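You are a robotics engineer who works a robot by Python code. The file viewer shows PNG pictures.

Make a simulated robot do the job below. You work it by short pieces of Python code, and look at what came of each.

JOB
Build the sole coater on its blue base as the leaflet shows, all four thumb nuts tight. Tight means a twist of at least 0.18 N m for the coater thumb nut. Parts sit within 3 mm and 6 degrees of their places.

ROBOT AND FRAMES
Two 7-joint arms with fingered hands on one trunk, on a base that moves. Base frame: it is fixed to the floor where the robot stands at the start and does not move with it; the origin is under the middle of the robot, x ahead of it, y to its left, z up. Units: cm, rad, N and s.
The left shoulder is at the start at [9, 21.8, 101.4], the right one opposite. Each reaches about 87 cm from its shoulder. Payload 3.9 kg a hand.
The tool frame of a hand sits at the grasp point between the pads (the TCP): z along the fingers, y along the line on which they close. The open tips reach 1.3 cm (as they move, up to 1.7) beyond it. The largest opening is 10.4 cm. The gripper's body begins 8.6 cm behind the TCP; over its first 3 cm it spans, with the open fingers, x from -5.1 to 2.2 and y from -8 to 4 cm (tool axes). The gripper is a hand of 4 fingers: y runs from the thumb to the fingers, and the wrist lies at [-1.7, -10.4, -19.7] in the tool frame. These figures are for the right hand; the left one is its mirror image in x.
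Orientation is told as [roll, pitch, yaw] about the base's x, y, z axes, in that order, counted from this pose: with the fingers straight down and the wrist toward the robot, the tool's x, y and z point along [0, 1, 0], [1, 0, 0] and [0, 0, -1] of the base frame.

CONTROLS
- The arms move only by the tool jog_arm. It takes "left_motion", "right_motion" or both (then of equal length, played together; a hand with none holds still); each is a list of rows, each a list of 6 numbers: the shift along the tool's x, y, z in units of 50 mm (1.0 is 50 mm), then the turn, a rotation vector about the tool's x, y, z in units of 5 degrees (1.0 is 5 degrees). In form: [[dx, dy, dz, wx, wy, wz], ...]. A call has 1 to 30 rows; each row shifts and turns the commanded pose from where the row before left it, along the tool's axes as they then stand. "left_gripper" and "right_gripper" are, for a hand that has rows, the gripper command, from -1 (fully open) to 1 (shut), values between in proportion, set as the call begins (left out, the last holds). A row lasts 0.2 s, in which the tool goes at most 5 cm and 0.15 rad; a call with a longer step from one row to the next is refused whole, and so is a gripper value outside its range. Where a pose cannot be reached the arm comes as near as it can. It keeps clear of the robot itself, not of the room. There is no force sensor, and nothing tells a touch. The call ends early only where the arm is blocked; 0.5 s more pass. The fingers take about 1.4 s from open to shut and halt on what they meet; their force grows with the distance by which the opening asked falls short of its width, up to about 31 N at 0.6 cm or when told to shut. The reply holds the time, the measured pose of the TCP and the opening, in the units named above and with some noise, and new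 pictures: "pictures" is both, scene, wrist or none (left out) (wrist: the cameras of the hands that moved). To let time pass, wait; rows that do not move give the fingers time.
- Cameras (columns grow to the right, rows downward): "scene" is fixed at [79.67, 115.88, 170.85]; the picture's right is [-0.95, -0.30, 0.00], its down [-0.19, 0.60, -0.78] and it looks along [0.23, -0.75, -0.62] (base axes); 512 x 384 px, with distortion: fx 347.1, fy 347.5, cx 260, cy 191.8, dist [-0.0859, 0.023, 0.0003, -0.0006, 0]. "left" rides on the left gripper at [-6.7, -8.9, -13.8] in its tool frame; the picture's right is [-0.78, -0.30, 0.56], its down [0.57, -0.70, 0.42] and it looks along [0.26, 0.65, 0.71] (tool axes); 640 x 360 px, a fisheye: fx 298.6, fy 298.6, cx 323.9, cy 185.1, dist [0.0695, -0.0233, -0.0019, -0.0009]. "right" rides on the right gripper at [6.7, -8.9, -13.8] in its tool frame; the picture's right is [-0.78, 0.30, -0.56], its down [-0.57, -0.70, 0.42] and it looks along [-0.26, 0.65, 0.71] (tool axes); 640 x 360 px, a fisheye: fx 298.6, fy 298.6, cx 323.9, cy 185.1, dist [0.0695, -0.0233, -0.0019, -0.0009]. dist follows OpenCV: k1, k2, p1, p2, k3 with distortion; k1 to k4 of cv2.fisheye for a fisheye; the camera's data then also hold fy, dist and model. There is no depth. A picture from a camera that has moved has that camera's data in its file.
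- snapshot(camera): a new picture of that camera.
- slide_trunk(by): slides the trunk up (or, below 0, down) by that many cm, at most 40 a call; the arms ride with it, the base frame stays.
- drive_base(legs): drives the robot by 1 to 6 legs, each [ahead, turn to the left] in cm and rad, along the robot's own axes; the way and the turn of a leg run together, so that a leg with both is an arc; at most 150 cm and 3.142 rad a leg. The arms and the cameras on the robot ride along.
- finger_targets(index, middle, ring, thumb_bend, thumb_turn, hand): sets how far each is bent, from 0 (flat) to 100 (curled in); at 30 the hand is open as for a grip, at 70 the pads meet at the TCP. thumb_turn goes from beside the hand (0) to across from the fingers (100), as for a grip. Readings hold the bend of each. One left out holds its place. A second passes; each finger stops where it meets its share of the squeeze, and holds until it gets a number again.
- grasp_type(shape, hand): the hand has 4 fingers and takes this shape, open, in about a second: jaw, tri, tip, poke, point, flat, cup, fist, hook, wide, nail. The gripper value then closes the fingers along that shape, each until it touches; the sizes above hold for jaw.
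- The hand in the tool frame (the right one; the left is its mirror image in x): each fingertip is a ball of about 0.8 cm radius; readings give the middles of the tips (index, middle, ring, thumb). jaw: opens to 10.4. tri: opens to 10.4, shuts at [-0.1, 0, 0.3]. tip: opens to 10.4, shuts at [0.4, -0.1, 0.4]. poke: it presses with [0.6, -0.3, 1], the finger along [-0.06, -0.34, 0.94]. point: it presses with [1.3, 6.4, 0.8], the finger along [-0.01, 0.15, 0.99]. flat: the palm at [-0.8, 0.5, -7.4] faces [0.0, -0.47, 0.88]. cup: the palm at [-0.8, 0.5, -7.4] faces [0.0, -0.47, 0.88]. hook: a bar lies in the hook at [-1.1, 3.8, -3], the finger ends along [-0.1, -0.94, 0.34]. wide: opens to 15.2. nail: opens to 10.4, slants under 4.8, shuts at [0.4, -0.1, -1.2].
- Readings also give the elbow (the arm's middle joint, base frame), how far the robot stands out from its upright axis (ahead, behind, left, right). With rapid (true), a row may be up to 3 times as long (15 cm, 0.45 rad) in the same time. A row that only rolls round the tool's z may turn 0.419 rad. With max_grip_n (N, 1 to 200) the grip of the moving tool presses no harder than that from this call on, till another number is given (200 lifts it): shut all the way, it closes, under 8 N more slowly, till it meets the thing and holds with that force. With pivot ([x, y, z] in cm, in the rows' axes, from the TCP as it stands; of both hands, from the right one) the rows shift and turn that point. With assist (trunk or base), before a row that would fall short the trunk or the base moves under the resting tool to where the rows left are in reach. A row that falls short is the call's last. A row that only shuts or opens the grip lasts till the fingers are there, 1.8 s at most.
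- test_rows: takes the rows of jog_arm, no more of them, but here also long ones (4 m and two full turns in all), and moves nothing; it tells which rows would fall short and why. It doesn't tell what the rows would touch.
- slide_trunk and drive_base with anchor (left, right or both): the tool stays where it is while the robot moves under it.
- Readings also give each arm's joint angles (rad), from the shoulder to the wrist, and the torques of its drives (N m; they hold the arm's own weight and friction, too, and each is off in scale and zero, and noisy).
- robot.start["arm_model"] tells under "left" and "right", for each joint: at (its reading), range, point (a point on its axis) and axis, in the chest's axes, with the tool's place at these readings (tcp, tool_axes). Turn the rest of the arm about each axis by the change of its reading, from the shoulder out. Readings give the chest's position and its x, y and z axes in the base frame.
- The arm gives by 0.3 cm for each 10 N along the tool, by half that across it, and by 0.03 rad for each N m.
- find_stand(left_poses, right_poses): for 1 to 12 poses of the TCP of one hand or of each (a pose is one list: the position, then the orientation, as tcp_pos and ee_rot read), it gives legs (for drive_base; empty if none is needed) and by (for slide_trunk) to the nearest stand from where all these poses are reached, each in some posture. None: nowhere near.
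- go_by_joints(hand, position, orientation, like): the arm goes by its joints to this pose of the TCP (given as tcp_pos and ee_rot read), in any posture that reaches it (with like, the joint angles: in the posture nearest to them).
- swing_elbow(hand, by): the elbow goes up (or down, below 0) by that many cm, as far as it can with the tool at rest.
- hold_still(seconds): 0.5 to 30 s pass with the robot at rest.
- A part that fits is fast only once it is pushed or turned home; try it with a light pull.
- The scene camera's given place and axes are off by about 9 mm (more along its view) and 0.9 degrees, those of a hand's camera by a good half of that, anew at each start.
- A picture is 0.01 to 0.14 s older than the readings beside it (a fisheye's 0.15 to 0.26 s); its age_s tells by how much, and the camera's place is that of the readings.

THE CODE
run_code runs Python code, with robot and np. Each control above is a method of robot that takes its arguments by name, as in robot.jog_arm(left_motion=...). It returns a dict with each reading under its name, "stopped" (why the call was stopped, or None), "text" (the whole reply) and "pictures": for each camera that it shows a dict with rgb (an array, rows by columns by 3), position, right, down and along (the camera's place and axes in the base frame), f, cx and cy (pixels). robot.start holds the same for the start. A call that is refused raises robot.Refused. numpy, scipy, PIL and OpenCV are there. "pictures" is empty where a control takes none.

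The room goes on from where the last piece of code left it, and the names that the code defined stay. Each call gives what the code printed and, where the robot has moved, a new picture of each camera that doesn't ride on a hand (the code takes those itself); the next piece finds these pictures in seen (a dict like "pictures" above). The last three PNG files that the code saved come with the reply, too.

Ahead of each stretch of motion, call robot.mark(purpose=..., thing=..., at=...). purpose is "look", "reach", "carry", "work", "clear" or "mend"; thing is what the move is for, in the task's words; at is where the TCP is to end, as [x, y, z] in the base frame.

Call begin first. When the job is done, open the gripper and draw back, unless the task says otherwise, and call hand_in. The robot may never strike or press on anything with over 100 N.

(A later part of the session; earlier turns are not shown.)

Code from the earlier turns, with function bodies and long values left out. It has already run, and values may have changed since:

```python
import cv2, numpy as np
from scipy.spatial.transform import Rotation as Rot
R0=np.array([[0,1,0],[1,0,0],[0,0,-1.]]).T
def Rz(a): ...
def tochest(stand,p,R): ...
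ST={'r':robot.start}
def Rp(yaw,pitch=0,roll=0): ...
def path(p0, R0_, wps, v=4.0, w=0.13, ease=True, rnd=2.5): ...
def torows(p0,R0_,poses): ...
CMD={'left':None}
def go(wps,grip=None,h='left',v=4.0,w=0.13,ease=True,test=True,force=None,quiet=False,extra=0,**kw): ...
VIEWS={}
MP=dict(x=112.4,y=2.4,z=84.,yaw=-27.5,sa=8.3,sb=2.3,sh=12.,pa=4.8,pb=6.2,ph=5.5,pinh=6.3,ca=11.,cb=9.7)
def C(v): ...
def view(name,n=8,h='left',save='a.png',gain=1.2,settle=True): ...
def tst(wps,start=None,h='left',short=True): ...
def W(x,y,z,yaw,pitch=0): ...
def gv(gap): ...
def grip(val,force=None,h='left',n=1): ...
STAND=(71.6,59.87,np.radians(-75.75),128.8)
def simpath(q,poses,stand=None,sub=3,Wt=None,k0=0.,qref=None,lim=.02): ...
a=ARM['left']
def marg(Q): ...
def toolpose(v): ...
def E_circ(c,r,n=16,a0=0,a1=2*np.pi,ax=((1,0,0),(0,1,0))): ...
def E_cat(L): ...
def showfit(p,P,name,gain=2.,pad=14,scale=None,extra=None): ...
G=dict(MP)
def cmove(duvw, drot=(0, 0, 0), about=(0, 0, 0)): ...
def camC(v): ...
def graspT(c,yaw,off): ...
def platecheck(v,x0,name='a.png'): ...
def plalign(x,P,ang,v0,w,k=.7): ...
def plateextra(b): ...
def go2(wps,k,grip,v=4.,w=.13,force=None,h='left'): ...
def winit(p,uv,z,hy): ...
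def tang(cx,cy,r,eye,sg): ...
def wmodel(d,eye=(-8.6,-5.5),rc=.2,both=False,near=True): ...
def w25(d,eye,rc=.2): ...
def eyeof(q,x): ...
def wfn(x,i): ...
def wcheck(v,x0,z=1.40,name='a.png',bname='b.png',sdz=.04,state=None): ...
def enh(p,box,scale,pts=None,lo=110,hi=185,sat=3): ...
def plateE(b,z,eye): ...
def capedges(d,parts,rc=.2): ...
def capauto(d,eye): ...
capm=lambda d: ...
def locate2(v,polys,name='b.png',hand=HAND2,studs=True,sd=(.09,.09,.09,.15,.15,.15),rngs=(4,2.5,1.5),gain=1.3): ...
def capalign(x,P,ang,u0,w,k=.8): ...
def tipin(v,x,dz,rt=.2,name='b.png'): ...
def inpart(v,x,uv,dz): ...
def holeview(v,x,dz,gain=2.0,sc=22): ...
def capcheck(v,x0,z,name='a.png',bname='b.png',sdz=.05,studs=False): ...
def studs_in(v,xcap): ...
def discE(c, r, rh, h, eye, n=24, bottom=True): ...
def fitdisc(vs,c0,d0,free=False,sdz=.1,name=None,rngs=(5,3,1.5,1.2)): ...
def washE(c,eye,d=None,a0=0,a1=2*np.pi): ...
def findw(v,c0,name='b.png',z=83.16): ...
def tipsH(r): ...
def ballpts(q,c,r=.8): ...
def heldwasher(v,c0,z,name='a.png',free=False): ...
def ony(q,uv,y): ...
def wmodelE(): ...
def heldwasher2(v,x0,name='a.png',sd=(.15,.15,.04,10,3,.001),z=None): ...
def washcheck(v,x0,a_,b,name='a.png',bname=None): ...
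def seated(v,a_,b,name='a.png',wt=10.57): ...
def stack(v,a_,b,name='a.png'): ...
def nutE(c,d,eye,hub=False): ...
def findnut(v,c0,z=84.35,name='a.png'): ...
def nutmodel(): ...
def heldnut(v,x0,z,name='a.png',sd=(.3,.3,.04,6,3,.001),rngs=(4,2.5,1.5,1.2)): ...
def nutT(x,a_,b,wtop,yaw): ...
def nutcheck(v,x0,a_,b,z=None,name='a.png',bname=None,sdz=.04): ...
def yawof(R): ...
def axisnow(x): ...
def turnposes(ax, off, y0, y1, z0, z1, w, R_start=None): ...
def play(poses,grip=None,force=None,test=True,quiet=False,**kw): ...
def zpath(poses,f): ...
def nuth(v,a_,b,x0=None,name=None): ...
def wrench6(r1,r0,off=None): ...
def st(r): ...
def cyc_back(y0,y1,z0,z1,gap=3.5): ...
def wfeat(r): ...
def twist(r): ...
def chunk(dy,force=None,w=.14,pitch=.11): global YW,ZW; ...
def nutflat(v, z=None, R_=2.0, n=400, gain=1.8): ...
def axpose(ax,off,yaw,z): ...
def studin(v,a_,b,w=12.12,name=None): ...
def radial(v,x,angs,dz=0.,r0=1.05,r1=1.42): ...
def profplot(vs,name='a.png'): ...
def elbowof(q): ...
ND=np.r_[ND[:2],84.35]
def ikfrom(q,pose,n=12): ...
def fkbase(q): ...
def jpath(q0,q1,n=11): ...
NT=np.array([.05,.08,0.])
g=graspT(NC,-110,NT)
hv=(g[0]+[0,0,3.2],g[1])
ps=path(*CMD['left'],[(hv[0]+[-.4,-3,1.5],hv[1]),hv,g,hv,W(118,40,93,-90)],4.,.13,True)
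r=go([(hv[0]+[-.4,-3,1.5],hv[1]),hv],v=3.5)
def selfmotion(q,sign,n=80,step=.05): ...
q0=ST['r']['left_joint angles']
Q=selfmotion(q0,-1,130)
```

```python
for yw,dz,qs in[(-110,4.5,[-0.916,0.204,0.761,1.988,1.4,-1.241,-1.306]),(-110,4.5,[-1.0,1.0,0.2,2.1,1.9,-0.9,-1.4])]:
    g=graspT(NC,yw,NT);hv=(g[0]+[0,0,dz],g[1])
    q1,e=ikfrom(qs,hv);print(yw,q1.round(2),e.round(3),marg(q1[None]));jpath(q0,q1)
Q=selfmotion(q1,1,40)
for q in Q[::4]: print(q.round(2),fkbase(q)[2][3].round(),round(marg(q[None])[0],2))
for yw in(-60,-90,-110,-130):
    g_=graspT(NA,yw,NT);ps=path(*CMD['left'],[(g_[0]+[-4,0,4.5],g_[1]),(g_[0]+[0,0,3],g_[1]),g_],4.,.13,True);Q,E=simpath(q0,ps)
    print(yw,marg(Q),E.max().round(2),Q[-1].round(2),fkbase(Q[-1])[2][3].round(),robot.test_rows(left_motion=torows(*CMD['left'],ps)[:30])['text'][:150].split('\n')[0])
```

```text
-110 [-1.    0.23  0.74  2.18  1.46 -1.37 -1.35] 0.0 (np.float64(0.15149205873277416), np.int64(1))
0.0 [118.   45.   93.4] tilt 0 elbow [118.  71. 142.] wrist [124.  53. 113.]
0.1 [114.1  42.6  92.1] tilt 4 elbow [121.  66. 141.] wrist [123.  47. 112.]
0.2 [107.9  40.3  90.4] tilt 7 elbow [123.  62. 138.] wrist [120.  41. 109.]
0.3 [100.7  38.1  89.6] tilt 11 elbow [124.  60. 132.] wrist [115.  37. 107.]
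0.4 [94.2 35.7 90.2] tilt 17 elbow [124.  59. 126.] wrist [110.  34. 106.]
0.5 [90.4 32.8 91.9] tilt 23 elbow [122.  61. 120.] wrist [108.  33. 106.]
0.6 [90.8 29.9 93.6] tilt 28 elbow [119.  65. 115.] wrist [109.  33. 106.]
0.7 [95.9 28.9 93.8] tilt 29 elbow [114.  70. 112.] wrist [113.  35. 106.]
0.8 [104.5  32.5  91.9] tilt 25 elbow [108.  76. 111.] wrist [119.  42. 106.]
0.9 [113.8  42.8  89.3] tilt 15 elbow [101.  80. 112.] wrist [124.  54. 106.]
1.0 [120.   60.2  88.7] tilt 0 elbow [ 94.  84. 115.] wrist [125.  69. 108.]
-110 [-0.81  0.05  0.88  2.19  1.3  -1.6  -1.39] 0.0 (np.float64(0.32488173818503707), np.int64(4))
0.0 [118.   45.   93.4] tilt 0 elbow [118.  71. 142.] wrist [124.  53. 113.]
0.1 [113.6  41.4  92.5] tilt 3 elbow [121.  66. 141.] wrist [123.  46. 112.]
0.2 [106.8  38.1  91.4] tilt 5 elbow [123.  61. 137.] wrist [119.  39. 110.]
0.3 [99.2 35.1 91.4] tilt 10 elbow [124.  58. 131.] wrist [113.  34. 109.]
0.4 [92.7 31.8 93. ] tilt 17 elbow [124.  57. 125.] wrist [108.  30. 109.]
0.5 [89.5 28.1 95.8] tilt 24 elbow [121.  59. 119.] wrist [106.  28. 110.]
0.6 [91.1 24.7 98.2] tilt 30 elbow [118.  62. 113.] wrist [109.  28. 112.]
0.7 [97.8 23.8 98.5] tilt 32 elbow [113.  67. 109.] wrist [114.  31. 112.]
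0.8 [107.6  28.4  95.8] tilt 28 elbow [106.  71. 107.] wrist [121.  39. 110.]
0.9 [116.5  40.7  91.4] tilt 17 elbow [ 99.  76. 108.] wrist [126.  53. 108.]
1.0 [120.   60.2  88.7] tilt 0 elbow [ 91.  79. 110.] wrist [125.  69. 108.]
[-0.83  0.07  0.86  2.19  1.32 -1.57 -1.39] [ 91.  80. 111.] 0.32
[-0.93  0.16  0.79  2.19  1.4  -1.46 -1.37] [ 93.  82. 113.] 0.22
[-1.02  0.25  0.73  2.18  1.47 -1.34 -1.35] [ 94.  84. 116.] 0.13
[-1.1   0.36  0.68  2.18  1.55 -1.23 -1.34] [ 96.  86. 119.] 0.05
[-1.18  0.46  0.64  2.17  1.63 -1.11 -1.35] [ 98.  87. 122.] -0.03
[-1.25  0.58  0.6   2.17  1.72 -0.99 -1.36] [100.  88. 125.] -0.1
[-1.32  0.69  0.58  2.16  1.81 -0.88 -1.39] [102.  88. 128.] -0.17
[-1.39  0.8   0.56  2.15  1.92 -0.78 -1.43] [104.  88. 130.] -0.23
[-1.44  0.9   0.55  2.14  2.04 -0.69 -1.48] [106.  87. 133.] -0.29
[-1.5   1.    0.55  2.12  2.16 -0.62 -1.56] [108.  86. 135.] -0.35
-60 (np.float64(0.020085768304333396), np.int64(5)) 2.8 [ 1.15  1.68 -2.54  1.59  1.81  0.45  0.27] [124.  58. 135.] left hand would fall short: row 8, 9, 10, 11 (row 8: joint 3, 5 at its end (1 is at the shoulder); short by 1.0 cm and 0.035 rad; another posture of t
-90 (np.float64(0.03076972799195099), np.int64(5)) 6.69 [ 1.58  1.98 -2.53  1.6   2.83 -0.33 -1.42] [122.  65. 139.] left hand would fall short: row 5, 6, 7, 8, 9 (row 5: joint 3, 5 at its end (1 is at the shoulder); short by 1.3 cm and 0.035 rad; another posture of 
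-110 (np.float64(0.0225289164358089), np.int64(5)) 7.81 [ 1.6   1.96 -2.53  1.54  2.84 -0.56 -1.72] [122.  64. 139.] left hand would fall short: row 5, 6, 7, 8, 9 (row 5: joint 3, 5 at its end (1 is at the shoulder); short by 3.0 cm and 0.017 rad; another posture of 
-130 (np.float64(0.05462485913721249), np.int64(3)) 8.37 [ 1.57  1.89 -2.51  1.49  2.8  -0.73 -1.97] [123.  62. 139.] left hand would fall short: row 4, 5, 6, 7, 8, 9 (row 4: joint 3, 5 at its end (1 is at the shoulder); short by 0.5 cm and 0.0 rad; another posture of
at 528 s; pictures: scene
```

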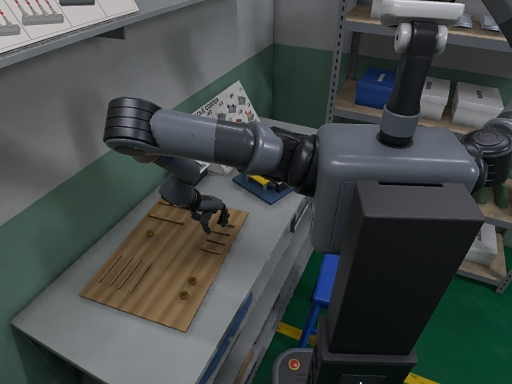

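```python
from scipy.optimize import least_squares
def ikm(q,pose,dz=0.,wq=.02):
    stand=(STAND[0],STAND[1],STAND[2],STAND[3]+dz);pc,Rc_=tochest(stand,*pose);q=np.array(q,float)
    def f(x):
        t,R_,_,_=a.fk(x);m=np.minimum(x-a.rg[:,0],a.rg[:,1]-x)
        return np.r_[(t-pc)*1.,30*Rot.from_matrix(R_@Rc_.T).as_rotvec(),wq*(x-q),.6*np.maximum(0,.45-m)]
    s=least_squares(f,np.clip(q,a.rg[:,0]+1e-3,a.rg[:,1]-1e-3),bounds=(a.rg[:,0],a.rg[:,1]));return s.x,np.linalg.norm(f(s.x)[:6])
for N,nm in[(NC,'C'),(ND,'D'),(NA,'A')]:
  for dz in(-10,0,10):
    q=q0;s=''
    for yw in(-120,-150,-180):
        q,e=ikm(q,graspT(N,yw,NT),dz);s+=' | %d m%.2f e%.1f'%(yw,marg(q[None])[0],e)
    q=q0
    for yw in(-90,-60,-30,0):
        q,e=ikm(q,graspT(N,yw,NT),dz);s+=' | %d m%.2f e%.1f q6 %.1f'%(yw,marg(q[None])[0],e,q[5])
    print(nm,dz,s)
for yw in(-170,-150,-90,-70,-50,-30):
    g_=graspT(NC,yw,NT);ps=path(*CMD['left'],[(g_[0]+[0,-3,4.5],g_[1]),(g_[0]+[0,0,3],g_[1]),g_],4.,.13,True)
    print(yw,len(ps),robot.test_rows(left_motion=torows(*CMD['left'],ps)[:30])['text'][:170].split('\n')[0])
```

```text
C -10  | -120 m0.00 e0.0 | -150 m0.15 e0.0 | -180 m0.30 e0.0 | -90 m0.00 e3.0 q6 -0.3 | -60 m0.00 e0.5 q6 0.4 | -30 m0.00 e1.6 q6 0.5 | 0 m0.00 e5.2 q6 0.9
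C 0  | -120 m0.00 e3.4 | -150 m0.00 e1.9 | -180 m0.24 e0.0 | -90 m0.00 e4.2 q6 -0.3 | -60 m0.23 e0.0 q6 0.9 | -30 m0.17 e0.0 q6 1.0 | 0 m0.00 e4.2 q6 1.1
C 10  | -120 m0.23 e0.0 | -150 m0.45 e0.0 | -180 m0.61 e0.0 | -90 m0.45 e0.0 q6 0.9 | -60 m0.53 e0.0 q6 1.0 | -30 m0.19 e0.0 q6 1.0 | 0 m0.00 e1.7 q6 0.9
D -10  | -120 m0.00 e0.3 | -150 m0.12 e0.0 | -180 m0.24 e0.0 | -90 m0.00 e5.1 q6 -0.5 | -60 m0.03 e0.0 q6 1.1 | -30 m0.00 e1.3 q6 1.2 | 0 m0.00 e3.4 q6 1.1
D 0  | -120 m0.00 e4.3 | -150 m0.00 e2.6 | -180 m0.15 e0.0 | -90 m0.00 e5.1 q6 -0.4 | -60 m0.00 e6.1 q6 0.1 | -30 m0.20 e0.0 q6 1.1 | 0 m0.00 e1.7 q6 1.1
D 10  | -120 m0.13 e0.0 | -150 m0.35 e0.0 | -180 m0.48 e0.0 | -90 m0.45 e0.0 q6 1.0 | -60 m0.54 e0.0 q6 1.1 | -30 m0.36 e0.0 q6 0.9 | 0 m0.00 e0.9 q6 0.9
A -10  | -120 m0.00 e3.7 | -150 m0.44 e0.0 | -180 m0.32 e0.0 | -90 m0.00 e1.0 q6 -0.6 | -60 m0.35 e0.0 q6 -0.1 | -30 m0.07 e0.0 q6 0.3 | 0 m0.00 e5.5 q6 0.2
A 0  | -120 m0.45 e0.0 | -150 m0.33 e0.3 | -180 m0.25 e1.5 | -90 m0.00 e8.1 q6 -0.3 | -60 m0.45 e0.0 q6 0.4 | -30 m0.00 e0.9 q6 0.4 | 0 m0.00 e8.4 q6 0.3
A 10  | -120 m0.32 e1.7 | -150 m0.32 e4.2 | -180 m0.30 e5.2 | -90 m0.45 e0.0 q6 0.8 | -60 m0.51 e0.0 q6 0.5 | -30 m0.04 e0.0 q6 0.4 | 0 m0.00 e6.6 q6 0.3
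-170 10 every row is in reach
-150 7 left hand would fall short: row 6, 7 (row 6: joint 3, 5 at its end (1 is at the shoulder); short by 0.4 cm and 0.0 rad; another posture of the arm reaches the last pose; 
-90 7 left hand would fall short: row 5, 6, 7 (row 5: joint 2, 3, 5 at its end (1 is at the shoulder); short by 0.7 cm and 0.017 rad; another posture of the arm reaches the las
-70 10 left hand would fall short: row 7, 8, 9, 10 (row 7: joint 2, 5 at its end (1 is at the shoulder); short by 0.7 cm and 0.035 rad; another posture of the arm reaches the la
-50 12 every row is in reach
-30 15 every row is in reach
at 528 s; pictures: scene
```

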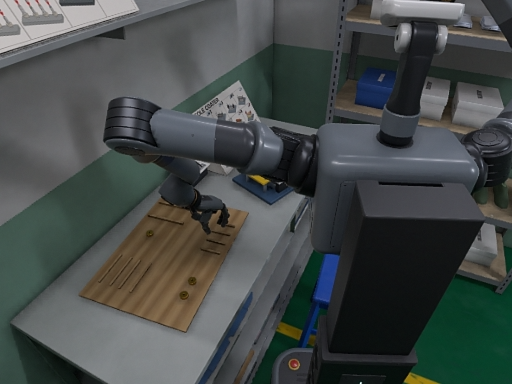

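```python
YP=-176
g=graspT(NC,YP,NT);hv=(g[0]+[0,0,2.9],g[1])
wps=[(hv[0]+[-.3,-2.5,1.2],Rp(YP+10)),hv]
ps=path(*CMD['left'],wps+[g,hv,W(118,45,93,-160),W(117,25,98,-120)],4.,.13,True)
t_=robot.test_rows(left_motion=torows(*CMD['left'],ps)[:30])['text'];print(len(ps),t_[:200])
if 'every row' in t_:
    r=go(wps,v=3.5)
    p=view('V154',8);c=findnut('V154',NC,name='b.png')
```

```text
20 every row is in reach
left fingertips at the last pose, as now bent (base frame): [[115.0, 23.1, 97.7], [116.7, 22.1, 97.7], [120.0, 24.0, 103.5], [118.5, 27.2, 97.8]]
t 530.4 rows 9 tcp [120.25, 59.93, 87.26] [   0.1   -0.2 -176.4] err [ 0.28 -0.26  0.07] gap 3.5 q [1.119, 2.033, -2.278, 1.946, 2.545, -0.845, -2.573] elbow [121.39, 66.28, 139.77]
nut [119.916  60.206  84.35 ] [0.012 0.011] n 44/44 med 0.38 in hand [ 0.257 -0.301 -2.965] tcp [120.2    59.928  87.315]
at 531 s; pictures: scene, a.png, b.png
```

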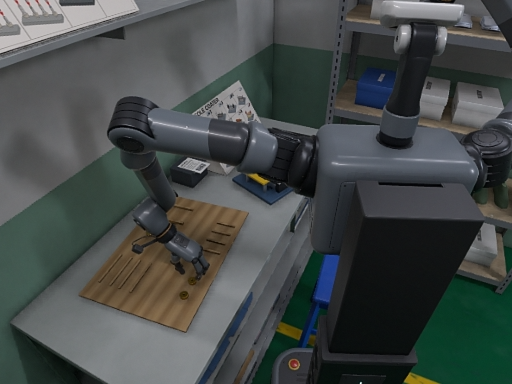

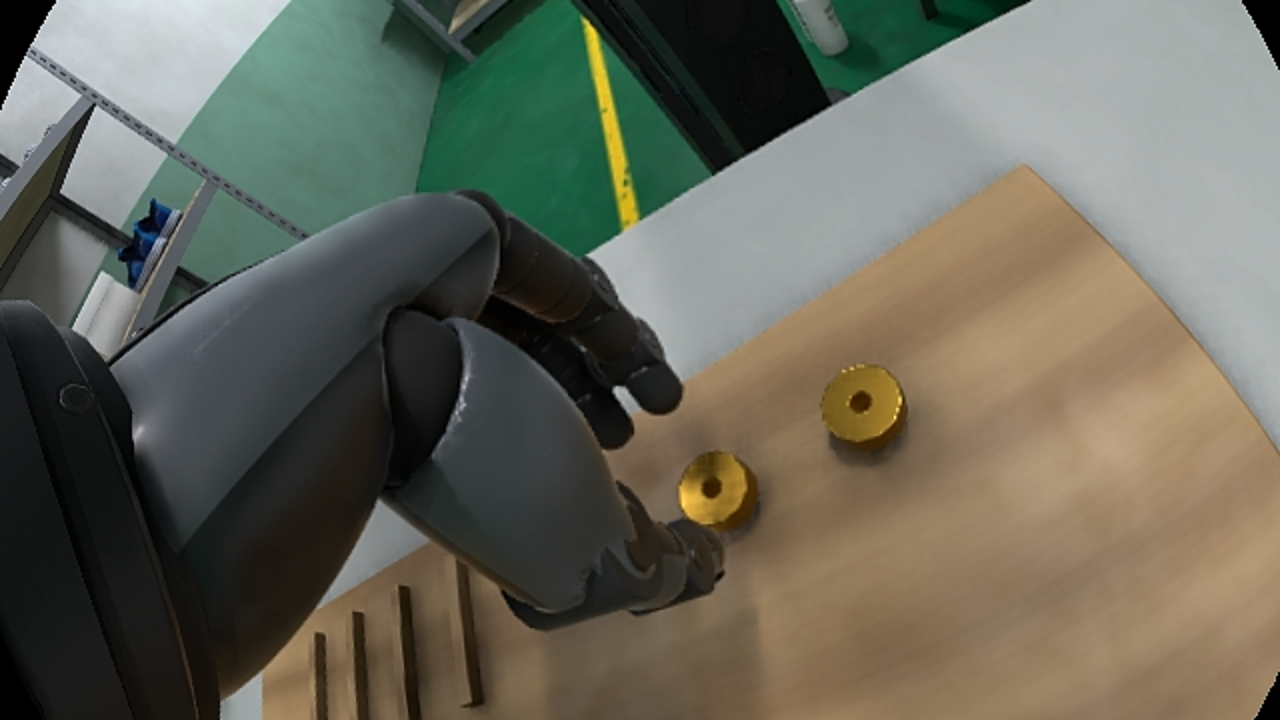

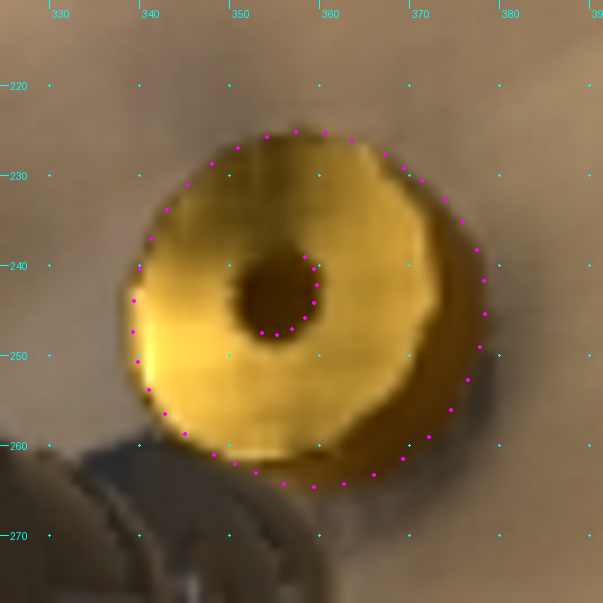

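```python
t,R=toolpose('V154');inh=(R@R0).T@(c-t);p0,Rr=CMD['left'];d=Rr@R0@(inh-[.08,.05,.08]);print(d)
r=go([(p0+[d[0],d[1],-1.2],Rr),(p0+d,Rr)],v=1.1)
r=grip(1,10)
p=view('V155',8);ZN=84.35-toolpose('V155')[0][2];print(ZN)
xn=heldnut('V155',[.1,.03,ZN,3,-1,0],ZN,'b.png')
```

```text
[-0.201  0.337 -3.045]
t 532.1 rows 4 tcp [120.16, 60.28, 84.21] [   0.1   -0.2 -176.3] err [ 0.39 -0.25  0.07] gap 3.5 q [1.077, 1.876, -2.327, 1.843, 2.712, -0.773, -2.707] elbow [122.6, 62.92, 137.76]
t 533.6 gap 1.76 tips [[-0.87, 1.61, 0.46], [1.09, 1.71, 0.43], [3.05, -0.72, -5.94], [0.02, -1.7, 0.27]] bend [63.0, 63.0, 98.0, 63.0, 100.0] tcp [120.18, 60.31, 84.23] None
0.08484281993649745
held nut [ 0.116  0.102  0.083  0.638 -0.773 -0.   ] [0.029 0.017 0.038 1.036 1.27  0.001] n 49/54 med 0.40
at 534 s; pictures: scene, a.png, b.png
```

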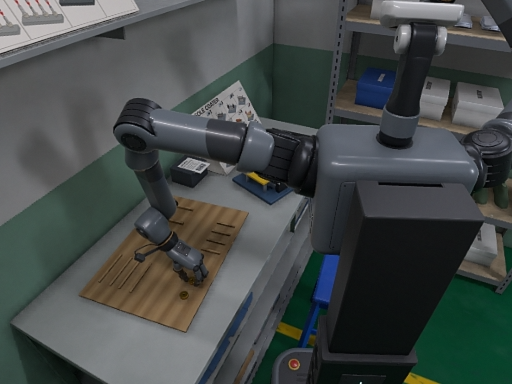

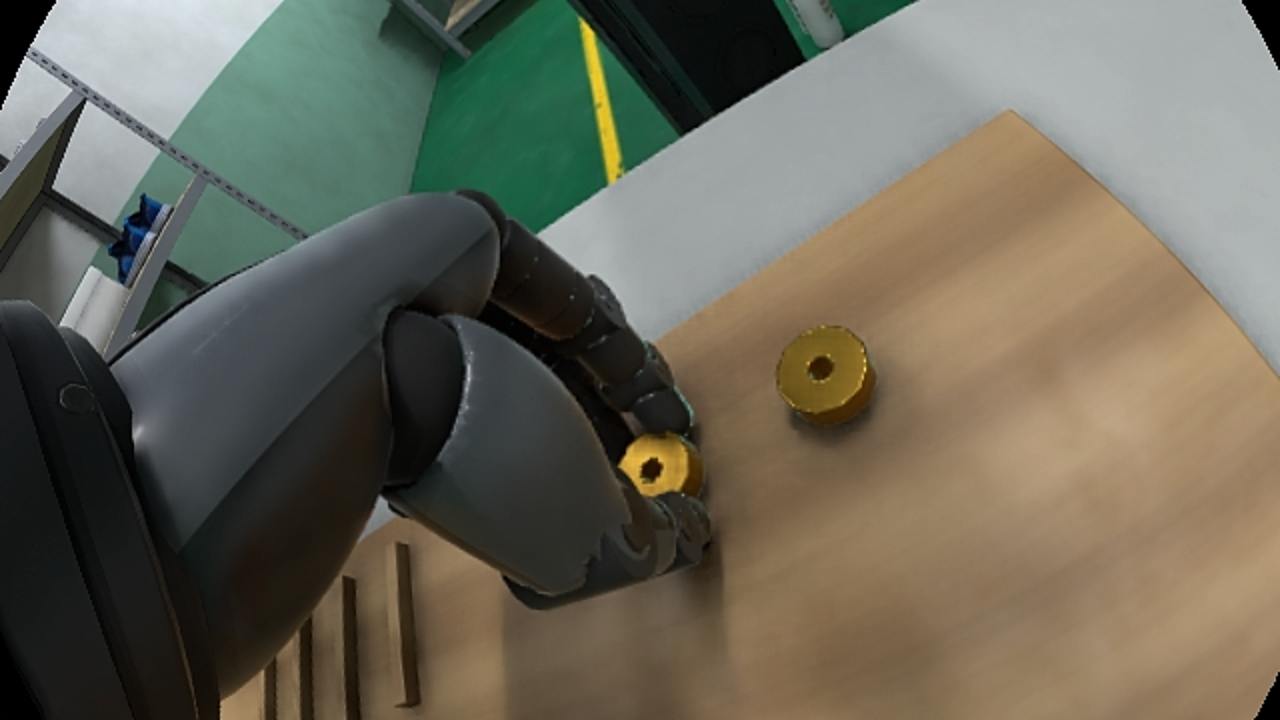

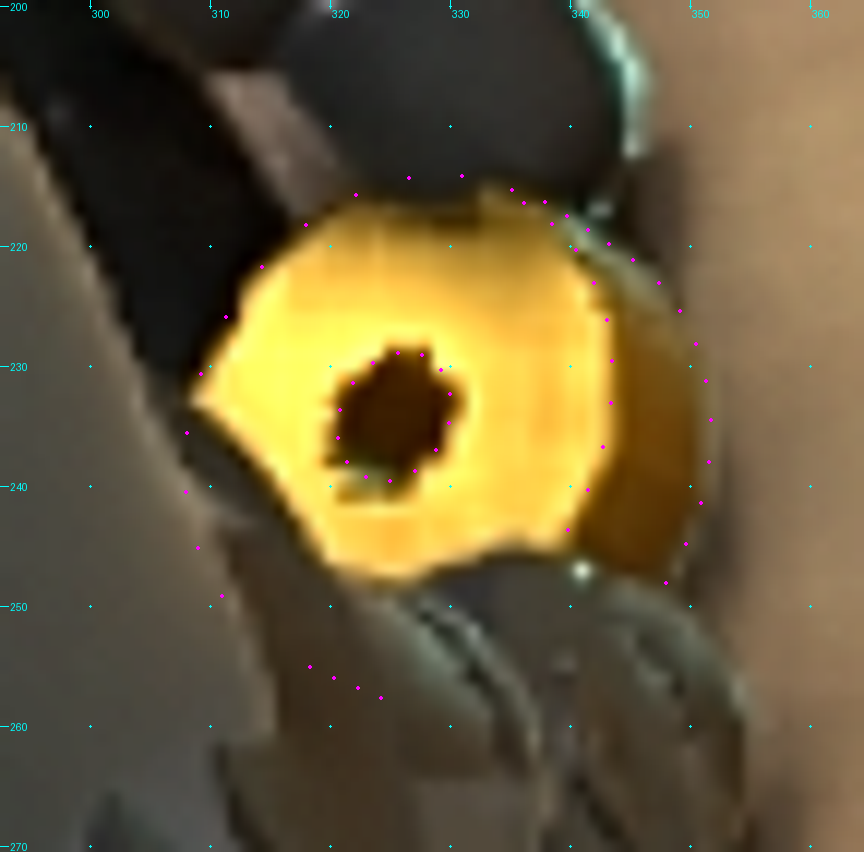

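```python
p0,Rr=CMD['left']
def studpose(a_,b,w,yaw,x): return nutT(x,a_,b,w,yaw)
for y1,y2 in[(25,-140),(15,-150),(30,-160),(20,-170)]:
    wps=[(p0+[0,0,2.4],Rr),W(119.5,45,92,-150),W(119,25,98,-80),W(120.5,9,98.5,-15),studpose(1,1,13.8,y1,xn),studpose(1,1,12.4,y1,xn)]+[studpose(1,1,12.2,y,xn) for y in np.linspace(y1,y2,7)[1:]]+[studpose(1,1,12.2,y,xn) for y in np.linspace(y2,y1,7)[1:]]
    print(y1,y2,tst(wps))
print(studpose(1,1,13.8,25,xn)[0])
```

```text
25 -140  row 3, 4, 5, 6, 7, 8, 9, 10, 11, 12, 13, 14, 15, 16, 17, 18 (row 3: joint 2, 5 at its end (1 is at the shoulder); short by 1.1 cm and 0.07 rad; another posture of
15 -150  row 3, 4, 5, 6, 7, 8, 9, 10, 11, 12, 13, 14, 15, 16, 17, 18 (row 3: joint 2, 5 at its end (1 is at the shoulder); short by 1.1 cm and 0.07 rad; another posture of
30 -160  row 3, 4, 5, 6, 7, 8, 9, 10, 11, 12, 13, 14, 15, 16, 17, 18 (row 3: joint 2, 5 at its end (1 is at the shoulder); short by 1.1 cm and 0.07 rad; another posture of
20 -170  row 3, 4, 5, 6, 7, 8, 9, 10, 11, 12, 13, 14, 15, 16, 17, 18 (row 3: joint 2, 5 at its end (1 is at the shoulder); short by 1.1 cm and 0.07 rad; another posture of
[121.516   0.761  97.501]
at 534 s; pictures: scene
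```

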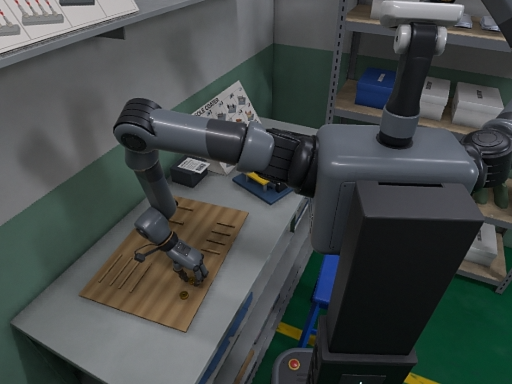

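```python
q0=ST['r']['left_joint angles']
cands={
'a':[W(119,45,92,-165),W(116,22,98.5,-150),W(117,8,99,-110),W(120,3,98.6,-40)],
'b':[W(119,45,92,-170),W(118,20,98.5,-155),W(120,4,99,-125),W(121.3,1.5,98.5,-60)],
'c':[W(118,45,92,-160),W(112,20,99,-140),W(112,7,99.5,-95),W(118,2.5,98.8,-30)],
}
for k,w_ in cands.items():
    wps=[(p0+[0,0,2.4],Rr)]+w_+[studpose(1,1,13.8,25,xn)]
    ps=path(p0,Rr,wps,4.,.14,True);Q,E=simpath(q0,ps)
    print(k,len(ps),marg(Q),E.max().round(2),'min|q6|',abs(Q[:,5]).min().round(2),'maxstep',abs(np.diff(Q,axis=0)).max().round(2),Q[-1].round(2),fkbase(Q[-1])[2][3].round())
    print('   ',tst(ps[::2]+[ps[-1]]))
    for y2 in(-140,-160):
        print('   ',y2,tst(ps[::3]+[ps[-1]]+[studpose(1,1,12.2,y,xn) for y in np.linspace(25,y2,7)]+[studpose(1,1,12.2,y,xn) for y in np.linspace(y2,25,7)[1:]]))
```

```text
a 34 (np.float64(0.060809915528204694), np.int64(3)) 0.0 min|q6| 0.01 maxstep 1.5 [ 1.45  0.57 -1.97  0.8   1.56 -1.46  2.31] [108.  31. 130.]
    ok
    -140 ok
    -160  row 20, 21 (row 20: the arm is stretched; short by 0.1 cm and 0.314 rad; another posture of the arm reaches the last pose; with assist the robot looks for a place
b 35 (np.float64(0.022231825223797852), np.int64(3)) 14.52 min|q6| 0.01 maxstep 3.1 [ 1.57  0.48 -2.3   0.78  1.88 -1.34  2.29] [105.  29. 132.]
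    ok
    -140 ok
    -160  row 20, 21 (row 20: the arm is stretched; short by 0.3 cm and 0.279 rad; another posture of the arm reaches the last pose; with assist the robot looks for a place
c 33 (np.float64(0.25098239929206256), np.int64(3)) 0.0 min|q6| 0.18 maxstep 0.52 [ 1.34  0.59 -1.7   0.79  1.32 -1.56  2.3 ] [109.  31. 128.]
    ok
    -140 ok
    -160  row 19, 20 (row 19: the arm is stretched; short by 0.1 cm and 0.314 rad; another posture of the arm reaches the last pose; with assist the robot looks for a place
at 534 s; pictures: scene
```

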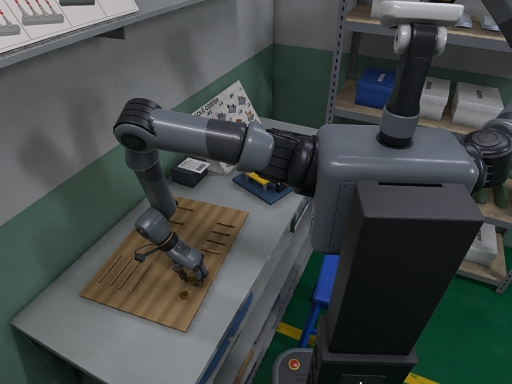

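```python
tgt=studpose(1,1,13.8,22,xn)
wps=[(p0+[0,0,2.2],Rp(-173)),W(118,45,92,-150),W(112,20,99,-122),W(112.5,7,99.5,-80),W(118.5,2.3,98.7,-20),tgt]
ps=path(p0,Rr,wps,4.6,.148,True);Q,E=simpath(q0,ps)
print(len(ps),marg(Q),E.max().round(2),'min|q6|',abs(Q[:,5]).min().round(2),'maxstep',abs(np.diff(Q,axis=0)).max().round(2))
S=[studpose(1,1,12.2,y,xn) for y in np.linspace(22,-135,21)];Q2,E2=simpath(Q[-1],S);print(marg(Q2),abs(Q2[:,5]).min().round(2),abs(np.diff(Q2,axis=0)).max().round(2),Q2[-1].round(2))
wps2=[(p0+[0,0,2.2],Rp(-175)),W(118,45,92,-158),W(112,20,99,-138),W(112,7,99.5,-95),W(118,2.5,98.8,-30),tgt]
ps=path(p0,Rr,wps2,4.8,.149,True);Q,E=simpath(q0,ps)
print(len(ps),marg(Q),E.max().round(2),'min|q6|',abs(Q[:,5]).min().round(2),'maxstep',abs(np.diff(Q,axis=0)).max().round(2))
print(robot.test_rows(left_motion=torows(p0,Rr,ps)[:30])['text'][:100])
```

```text
28 (np.float64(0.22492126336285434), np.int64(5)) 0.0 min|q6| 0.32 maxstep 0.44
(np.float64(0.4303983075682447), np.int64(6)) 0.39 0.41 [ 1.12  0.88 -1.19  0.75  2.14 -1.04 -1.2 ]
30 (np.float64(0.2547859078363457), np.int64(3)) 0.0 min|q6| 0.21 maxstep 0.51
every row is in reach
left fingertips at the last pose, as now bent (base frame): [[123.2, 0.5, 97.2
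at 534 s; pictures: scene
```

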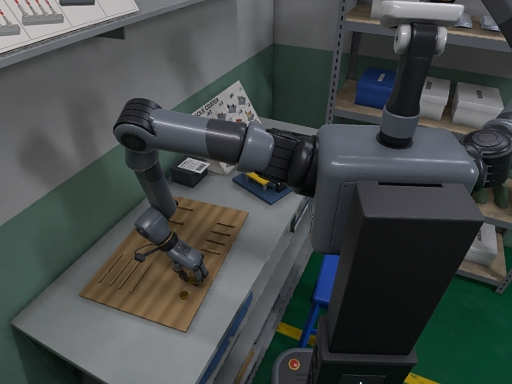

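```python
robot.mark(purpose='carry',thing='second thumb nut',at=[121.5,0.8,96.1])
r=go(wps,v=4.6,w=.148)
if r:
    p=view('V156',8)
    xn1,P=nutcheck('V156',xn,1,1,name='c.png',bname='b.png')
```

```text
t 540.5 rows 28 tcp [121.47, 0.59, 97.56] [-0.1 -0.1 21.5] err [-0.04 -0.17  0.06] gap 1.66 q [1.208, 0.604, -1.368, 0.833, 0.998, -1.642, 2.22] elbow [109.86, 32.49, 124.68]
held nut [ 0.07   0.11   0.089  1.924  0.107 -0.   ] [0.027 0.017 0.038 1.015 1.16  0.001] n 53/54 med 0.27
base shift [-0.036  0.045 -0.005 -0.012 -0.066 -0.035] sd [0.026 0.026 0.038 0.112 0.101 0.094] n 44/44 med 0.10
nut top [ 8.677  2.083 13.906] hub [ 8.637  2.111 12.487] off [-0.044 -0.184] tilt [1.948 0.197] hand [ 8.714  1.958 13.817]
at 541 s; pictures: scene, a.png, b.png, c.png
```

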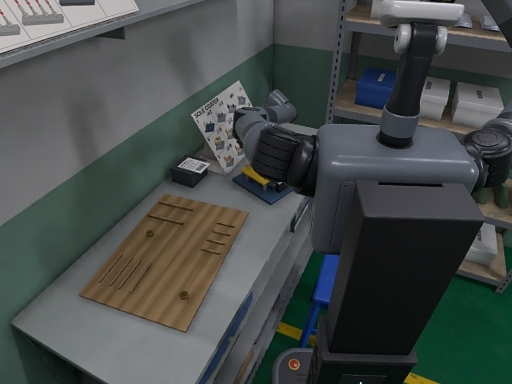

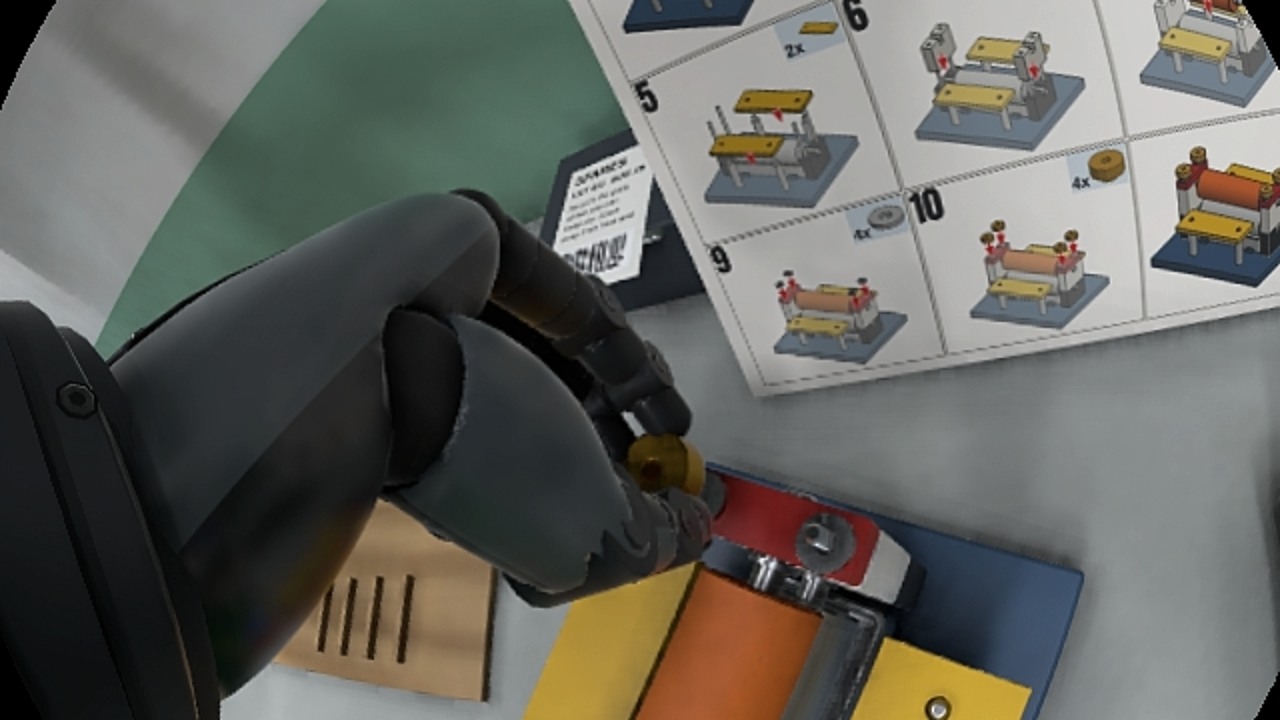

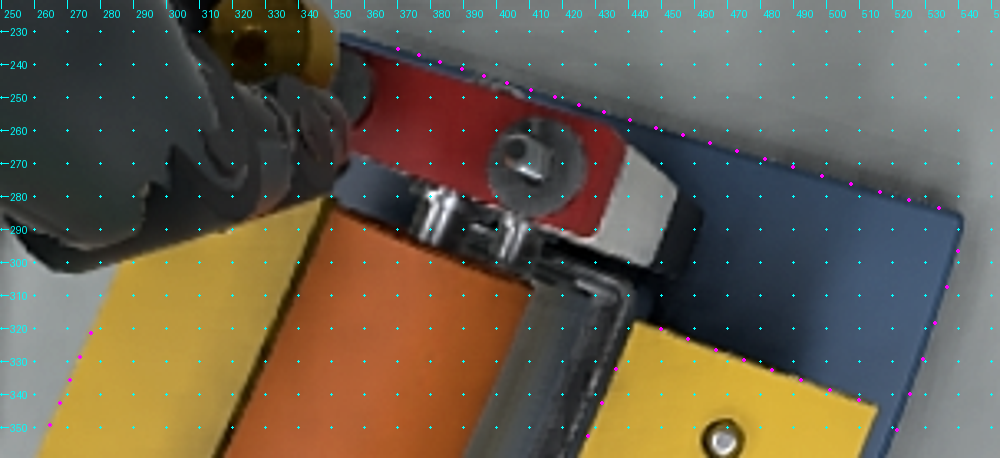

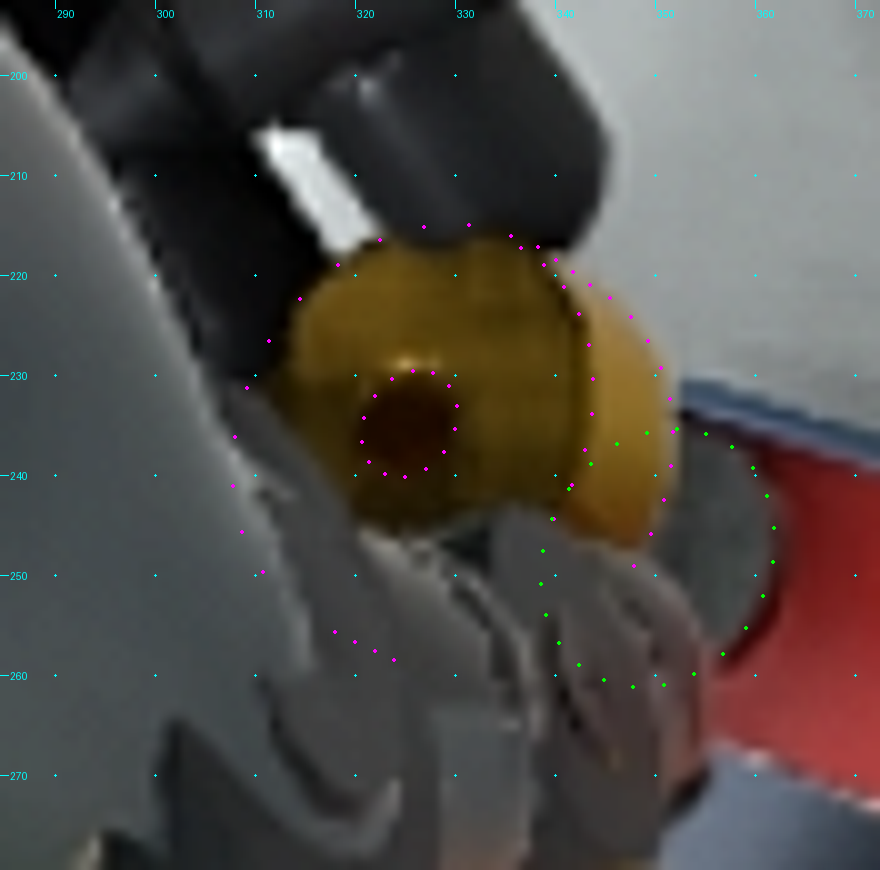

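```python
Hc=VIEWS['V156']['H'];q=camC('V156');E_=E_cat([E_circ((G['sa'],-G['sb'],10.68),.88,24),E_circ((G['sa'],-G['sb'],11.78),.22,10)])
showfit(q,E_[0],'b.png',1.8,pad=10,scale=14)
def shiftc(du,dv,dw,n=3,**kw):
    p0,Rr=CMD['left'];d=Rz(np.radians(MP['yaw']))@np.array([du,dv,dw]);s=np.linspace(0,1,n+1)[1:]
    return play([(p0+d*k,Rr) for k in s],**kw)
r=shiftc(.03,.19,-.45,2)
p=view('V157',8,save=None);xn1,P=nutcheck('V157',xn1,1,1,name='c.png')
```

```text
t 541.7 rows 2 tcp [121.5, 0.79, 97.11] [ 0.   0.1 21.5] err [-0.12 -0.13  0.06] gap 1.63 tips [-0.87, 1.61, 0.46] [-0.04, -1.7, 0.32] elbow [110.2, 32.87, 124.42]
held nut [ 0.053  0.095  0.087  2.305  0.17  -0.   ] [0.026 0.017 0.037 1.008 1.155 0.001] n 51/54 med 0.34
base shift [-0.057  0.078 -0.018  0.009 -0.098 -0.045] sd [0.026 0.025 0.036 0.11  0.104 0.094] n 45/45 med 0.14
nut top [ 8.656  2.241 13.481] hub [ 8.607  2.275 12.062] off [-0.073 -0.02 ] tilt [2.372 0.238] hand [ 8.693  2.139 13.394]
at 542 s; pictures: scene, b.png, c.png
```

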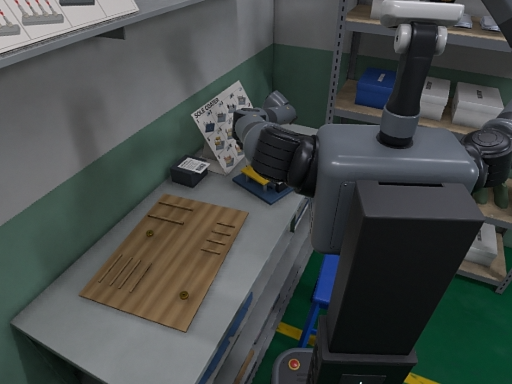

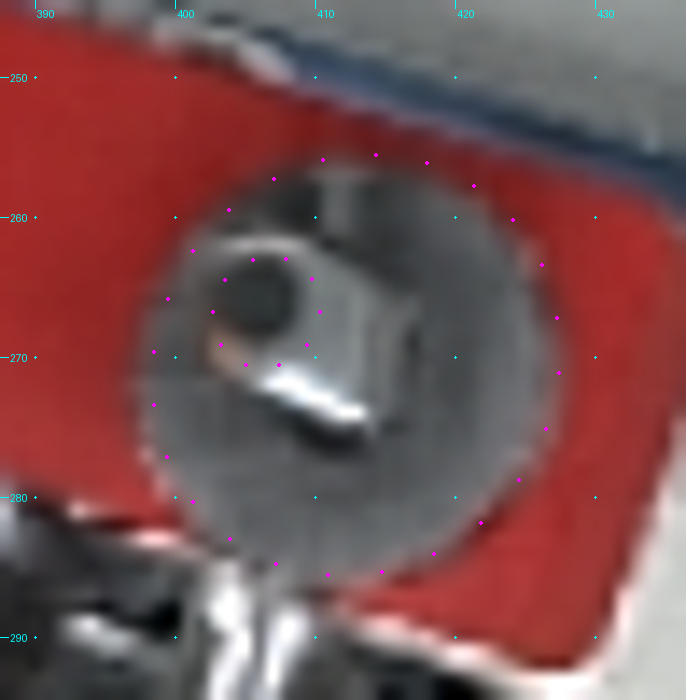

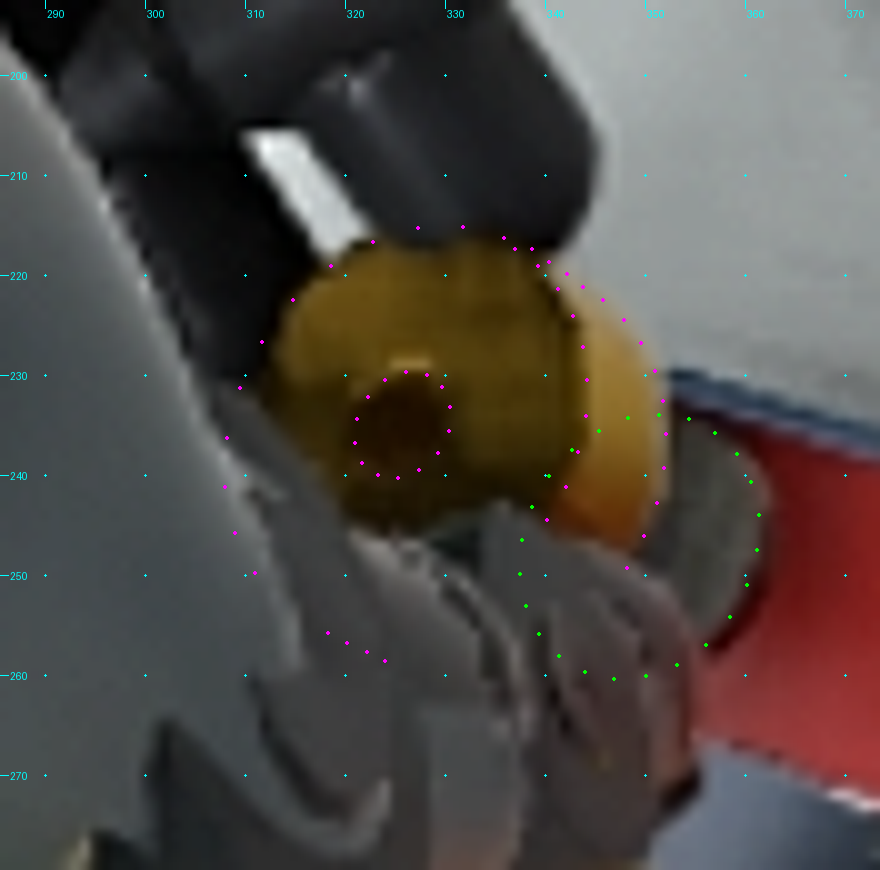

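```python
rF=ST['r'];p0,Rr=CMD['left']
ps=[cmove((.07,.045,-.12)),cmove((.07,.045,-.35)),cmove((.07,.045,-.62))]
r=play(ps);print(wrench6(r,rF)[0])
p=view('V158',8,save=None);xn2,P=nutcheck('V158',xn1,1,1,name='c.png');print(wrench6(ST['r'],rF)[0])
```

```text
t 543.1 rows 3 tcp [121.61, 0.67, 96.48] [ 0.   0.2 21.5] err [-0.1  -0.26  0.05] gap 1.63 tips [-0.87, 1.61, 0.46] [-0.04, -1.7, 0.32] elbow [109.6, 32.56, 123.99]
[ 0.54 -0.2  -0.28 -0.01]
held nut [ 0.03   0.121  0.088  4.902  0.767 -0.   ] [0.027 0.017 0.038 1.157 1.272 0.001] n 51/54 med 0.35
base shift [-0.03   0.03   0.001  0.011 -0.125  0.005] sd [0.026 0.026 0.037 0.115 0.105 0.098] n 42/42 med 0.17
nut top [ 8.762  2.284 12.845] hub [ 8.655  2.348 11.43 ] off [-0.025  0.053] tilt [4.943 0.876] hand [ 8.834  2.183 12.757]
[0.59 0.11 0.13 0.02]
at 544 s; pictures: scene, c.png
```

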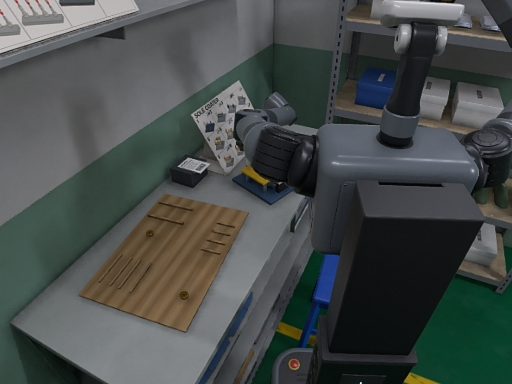

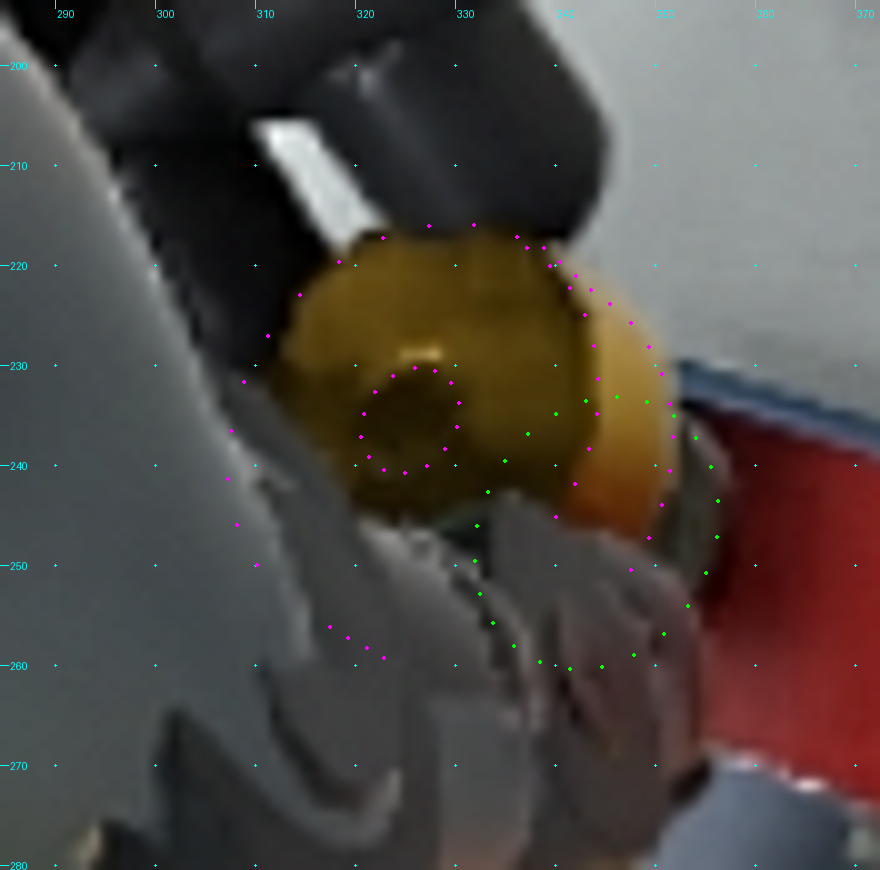

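```python
r=play([cmove((-.02,0,-.27)),cmove((-.03,0,-.52))]);print(wrench6(r,rF)[0])
p=view('V159',8,save=None);xn3,P=nutcheck('V159',xn1,1,1,name='c.png');print(wrench6(ST['r'],rF)[0],st(ST['r']))
```

```text
t 544.5 rows 2 tcp [121.54, 0.64, 96.19] [ 0.   0.1 21.5] err [-0.14 -0.3   0.28] gap 1.63 tips [-0.82, 1.5, 0.36] [-0.04, -1.82, 0.31] elbow [109.25, 32.72, 124.38]
[ 0.99  0.7  -2.11 -0.04]
held nut [ 0.069  0.121  0.073  5.743  0.828 -0.   ] [0.028 0.018 0.038 1.104 1.225 0.001] n 52/54 med 0.54
base shift [-0.045 -0.055  0.023 -0.061 -0.113 -0.062] sd [0.024 0.026 0.035 0.115 0.101 0.097] n 42/42 med 0.15
nut top [ 8.731  2.301 12.457] hub [ 8.608  2.377 11.044] off [-0.072  0.082] tilt [5.768 0.887] hand [ 8.778  2.169 12.384]
[ 0.87  1.13 -2.19 -0.01] tips [-0.82, 1.5, 0.36] [-0.04, -1.82, 0.31] gap 1.63 wrist [-0.83, -0.66, -0.04]
at 545 s; pictures: scene, c.png
```

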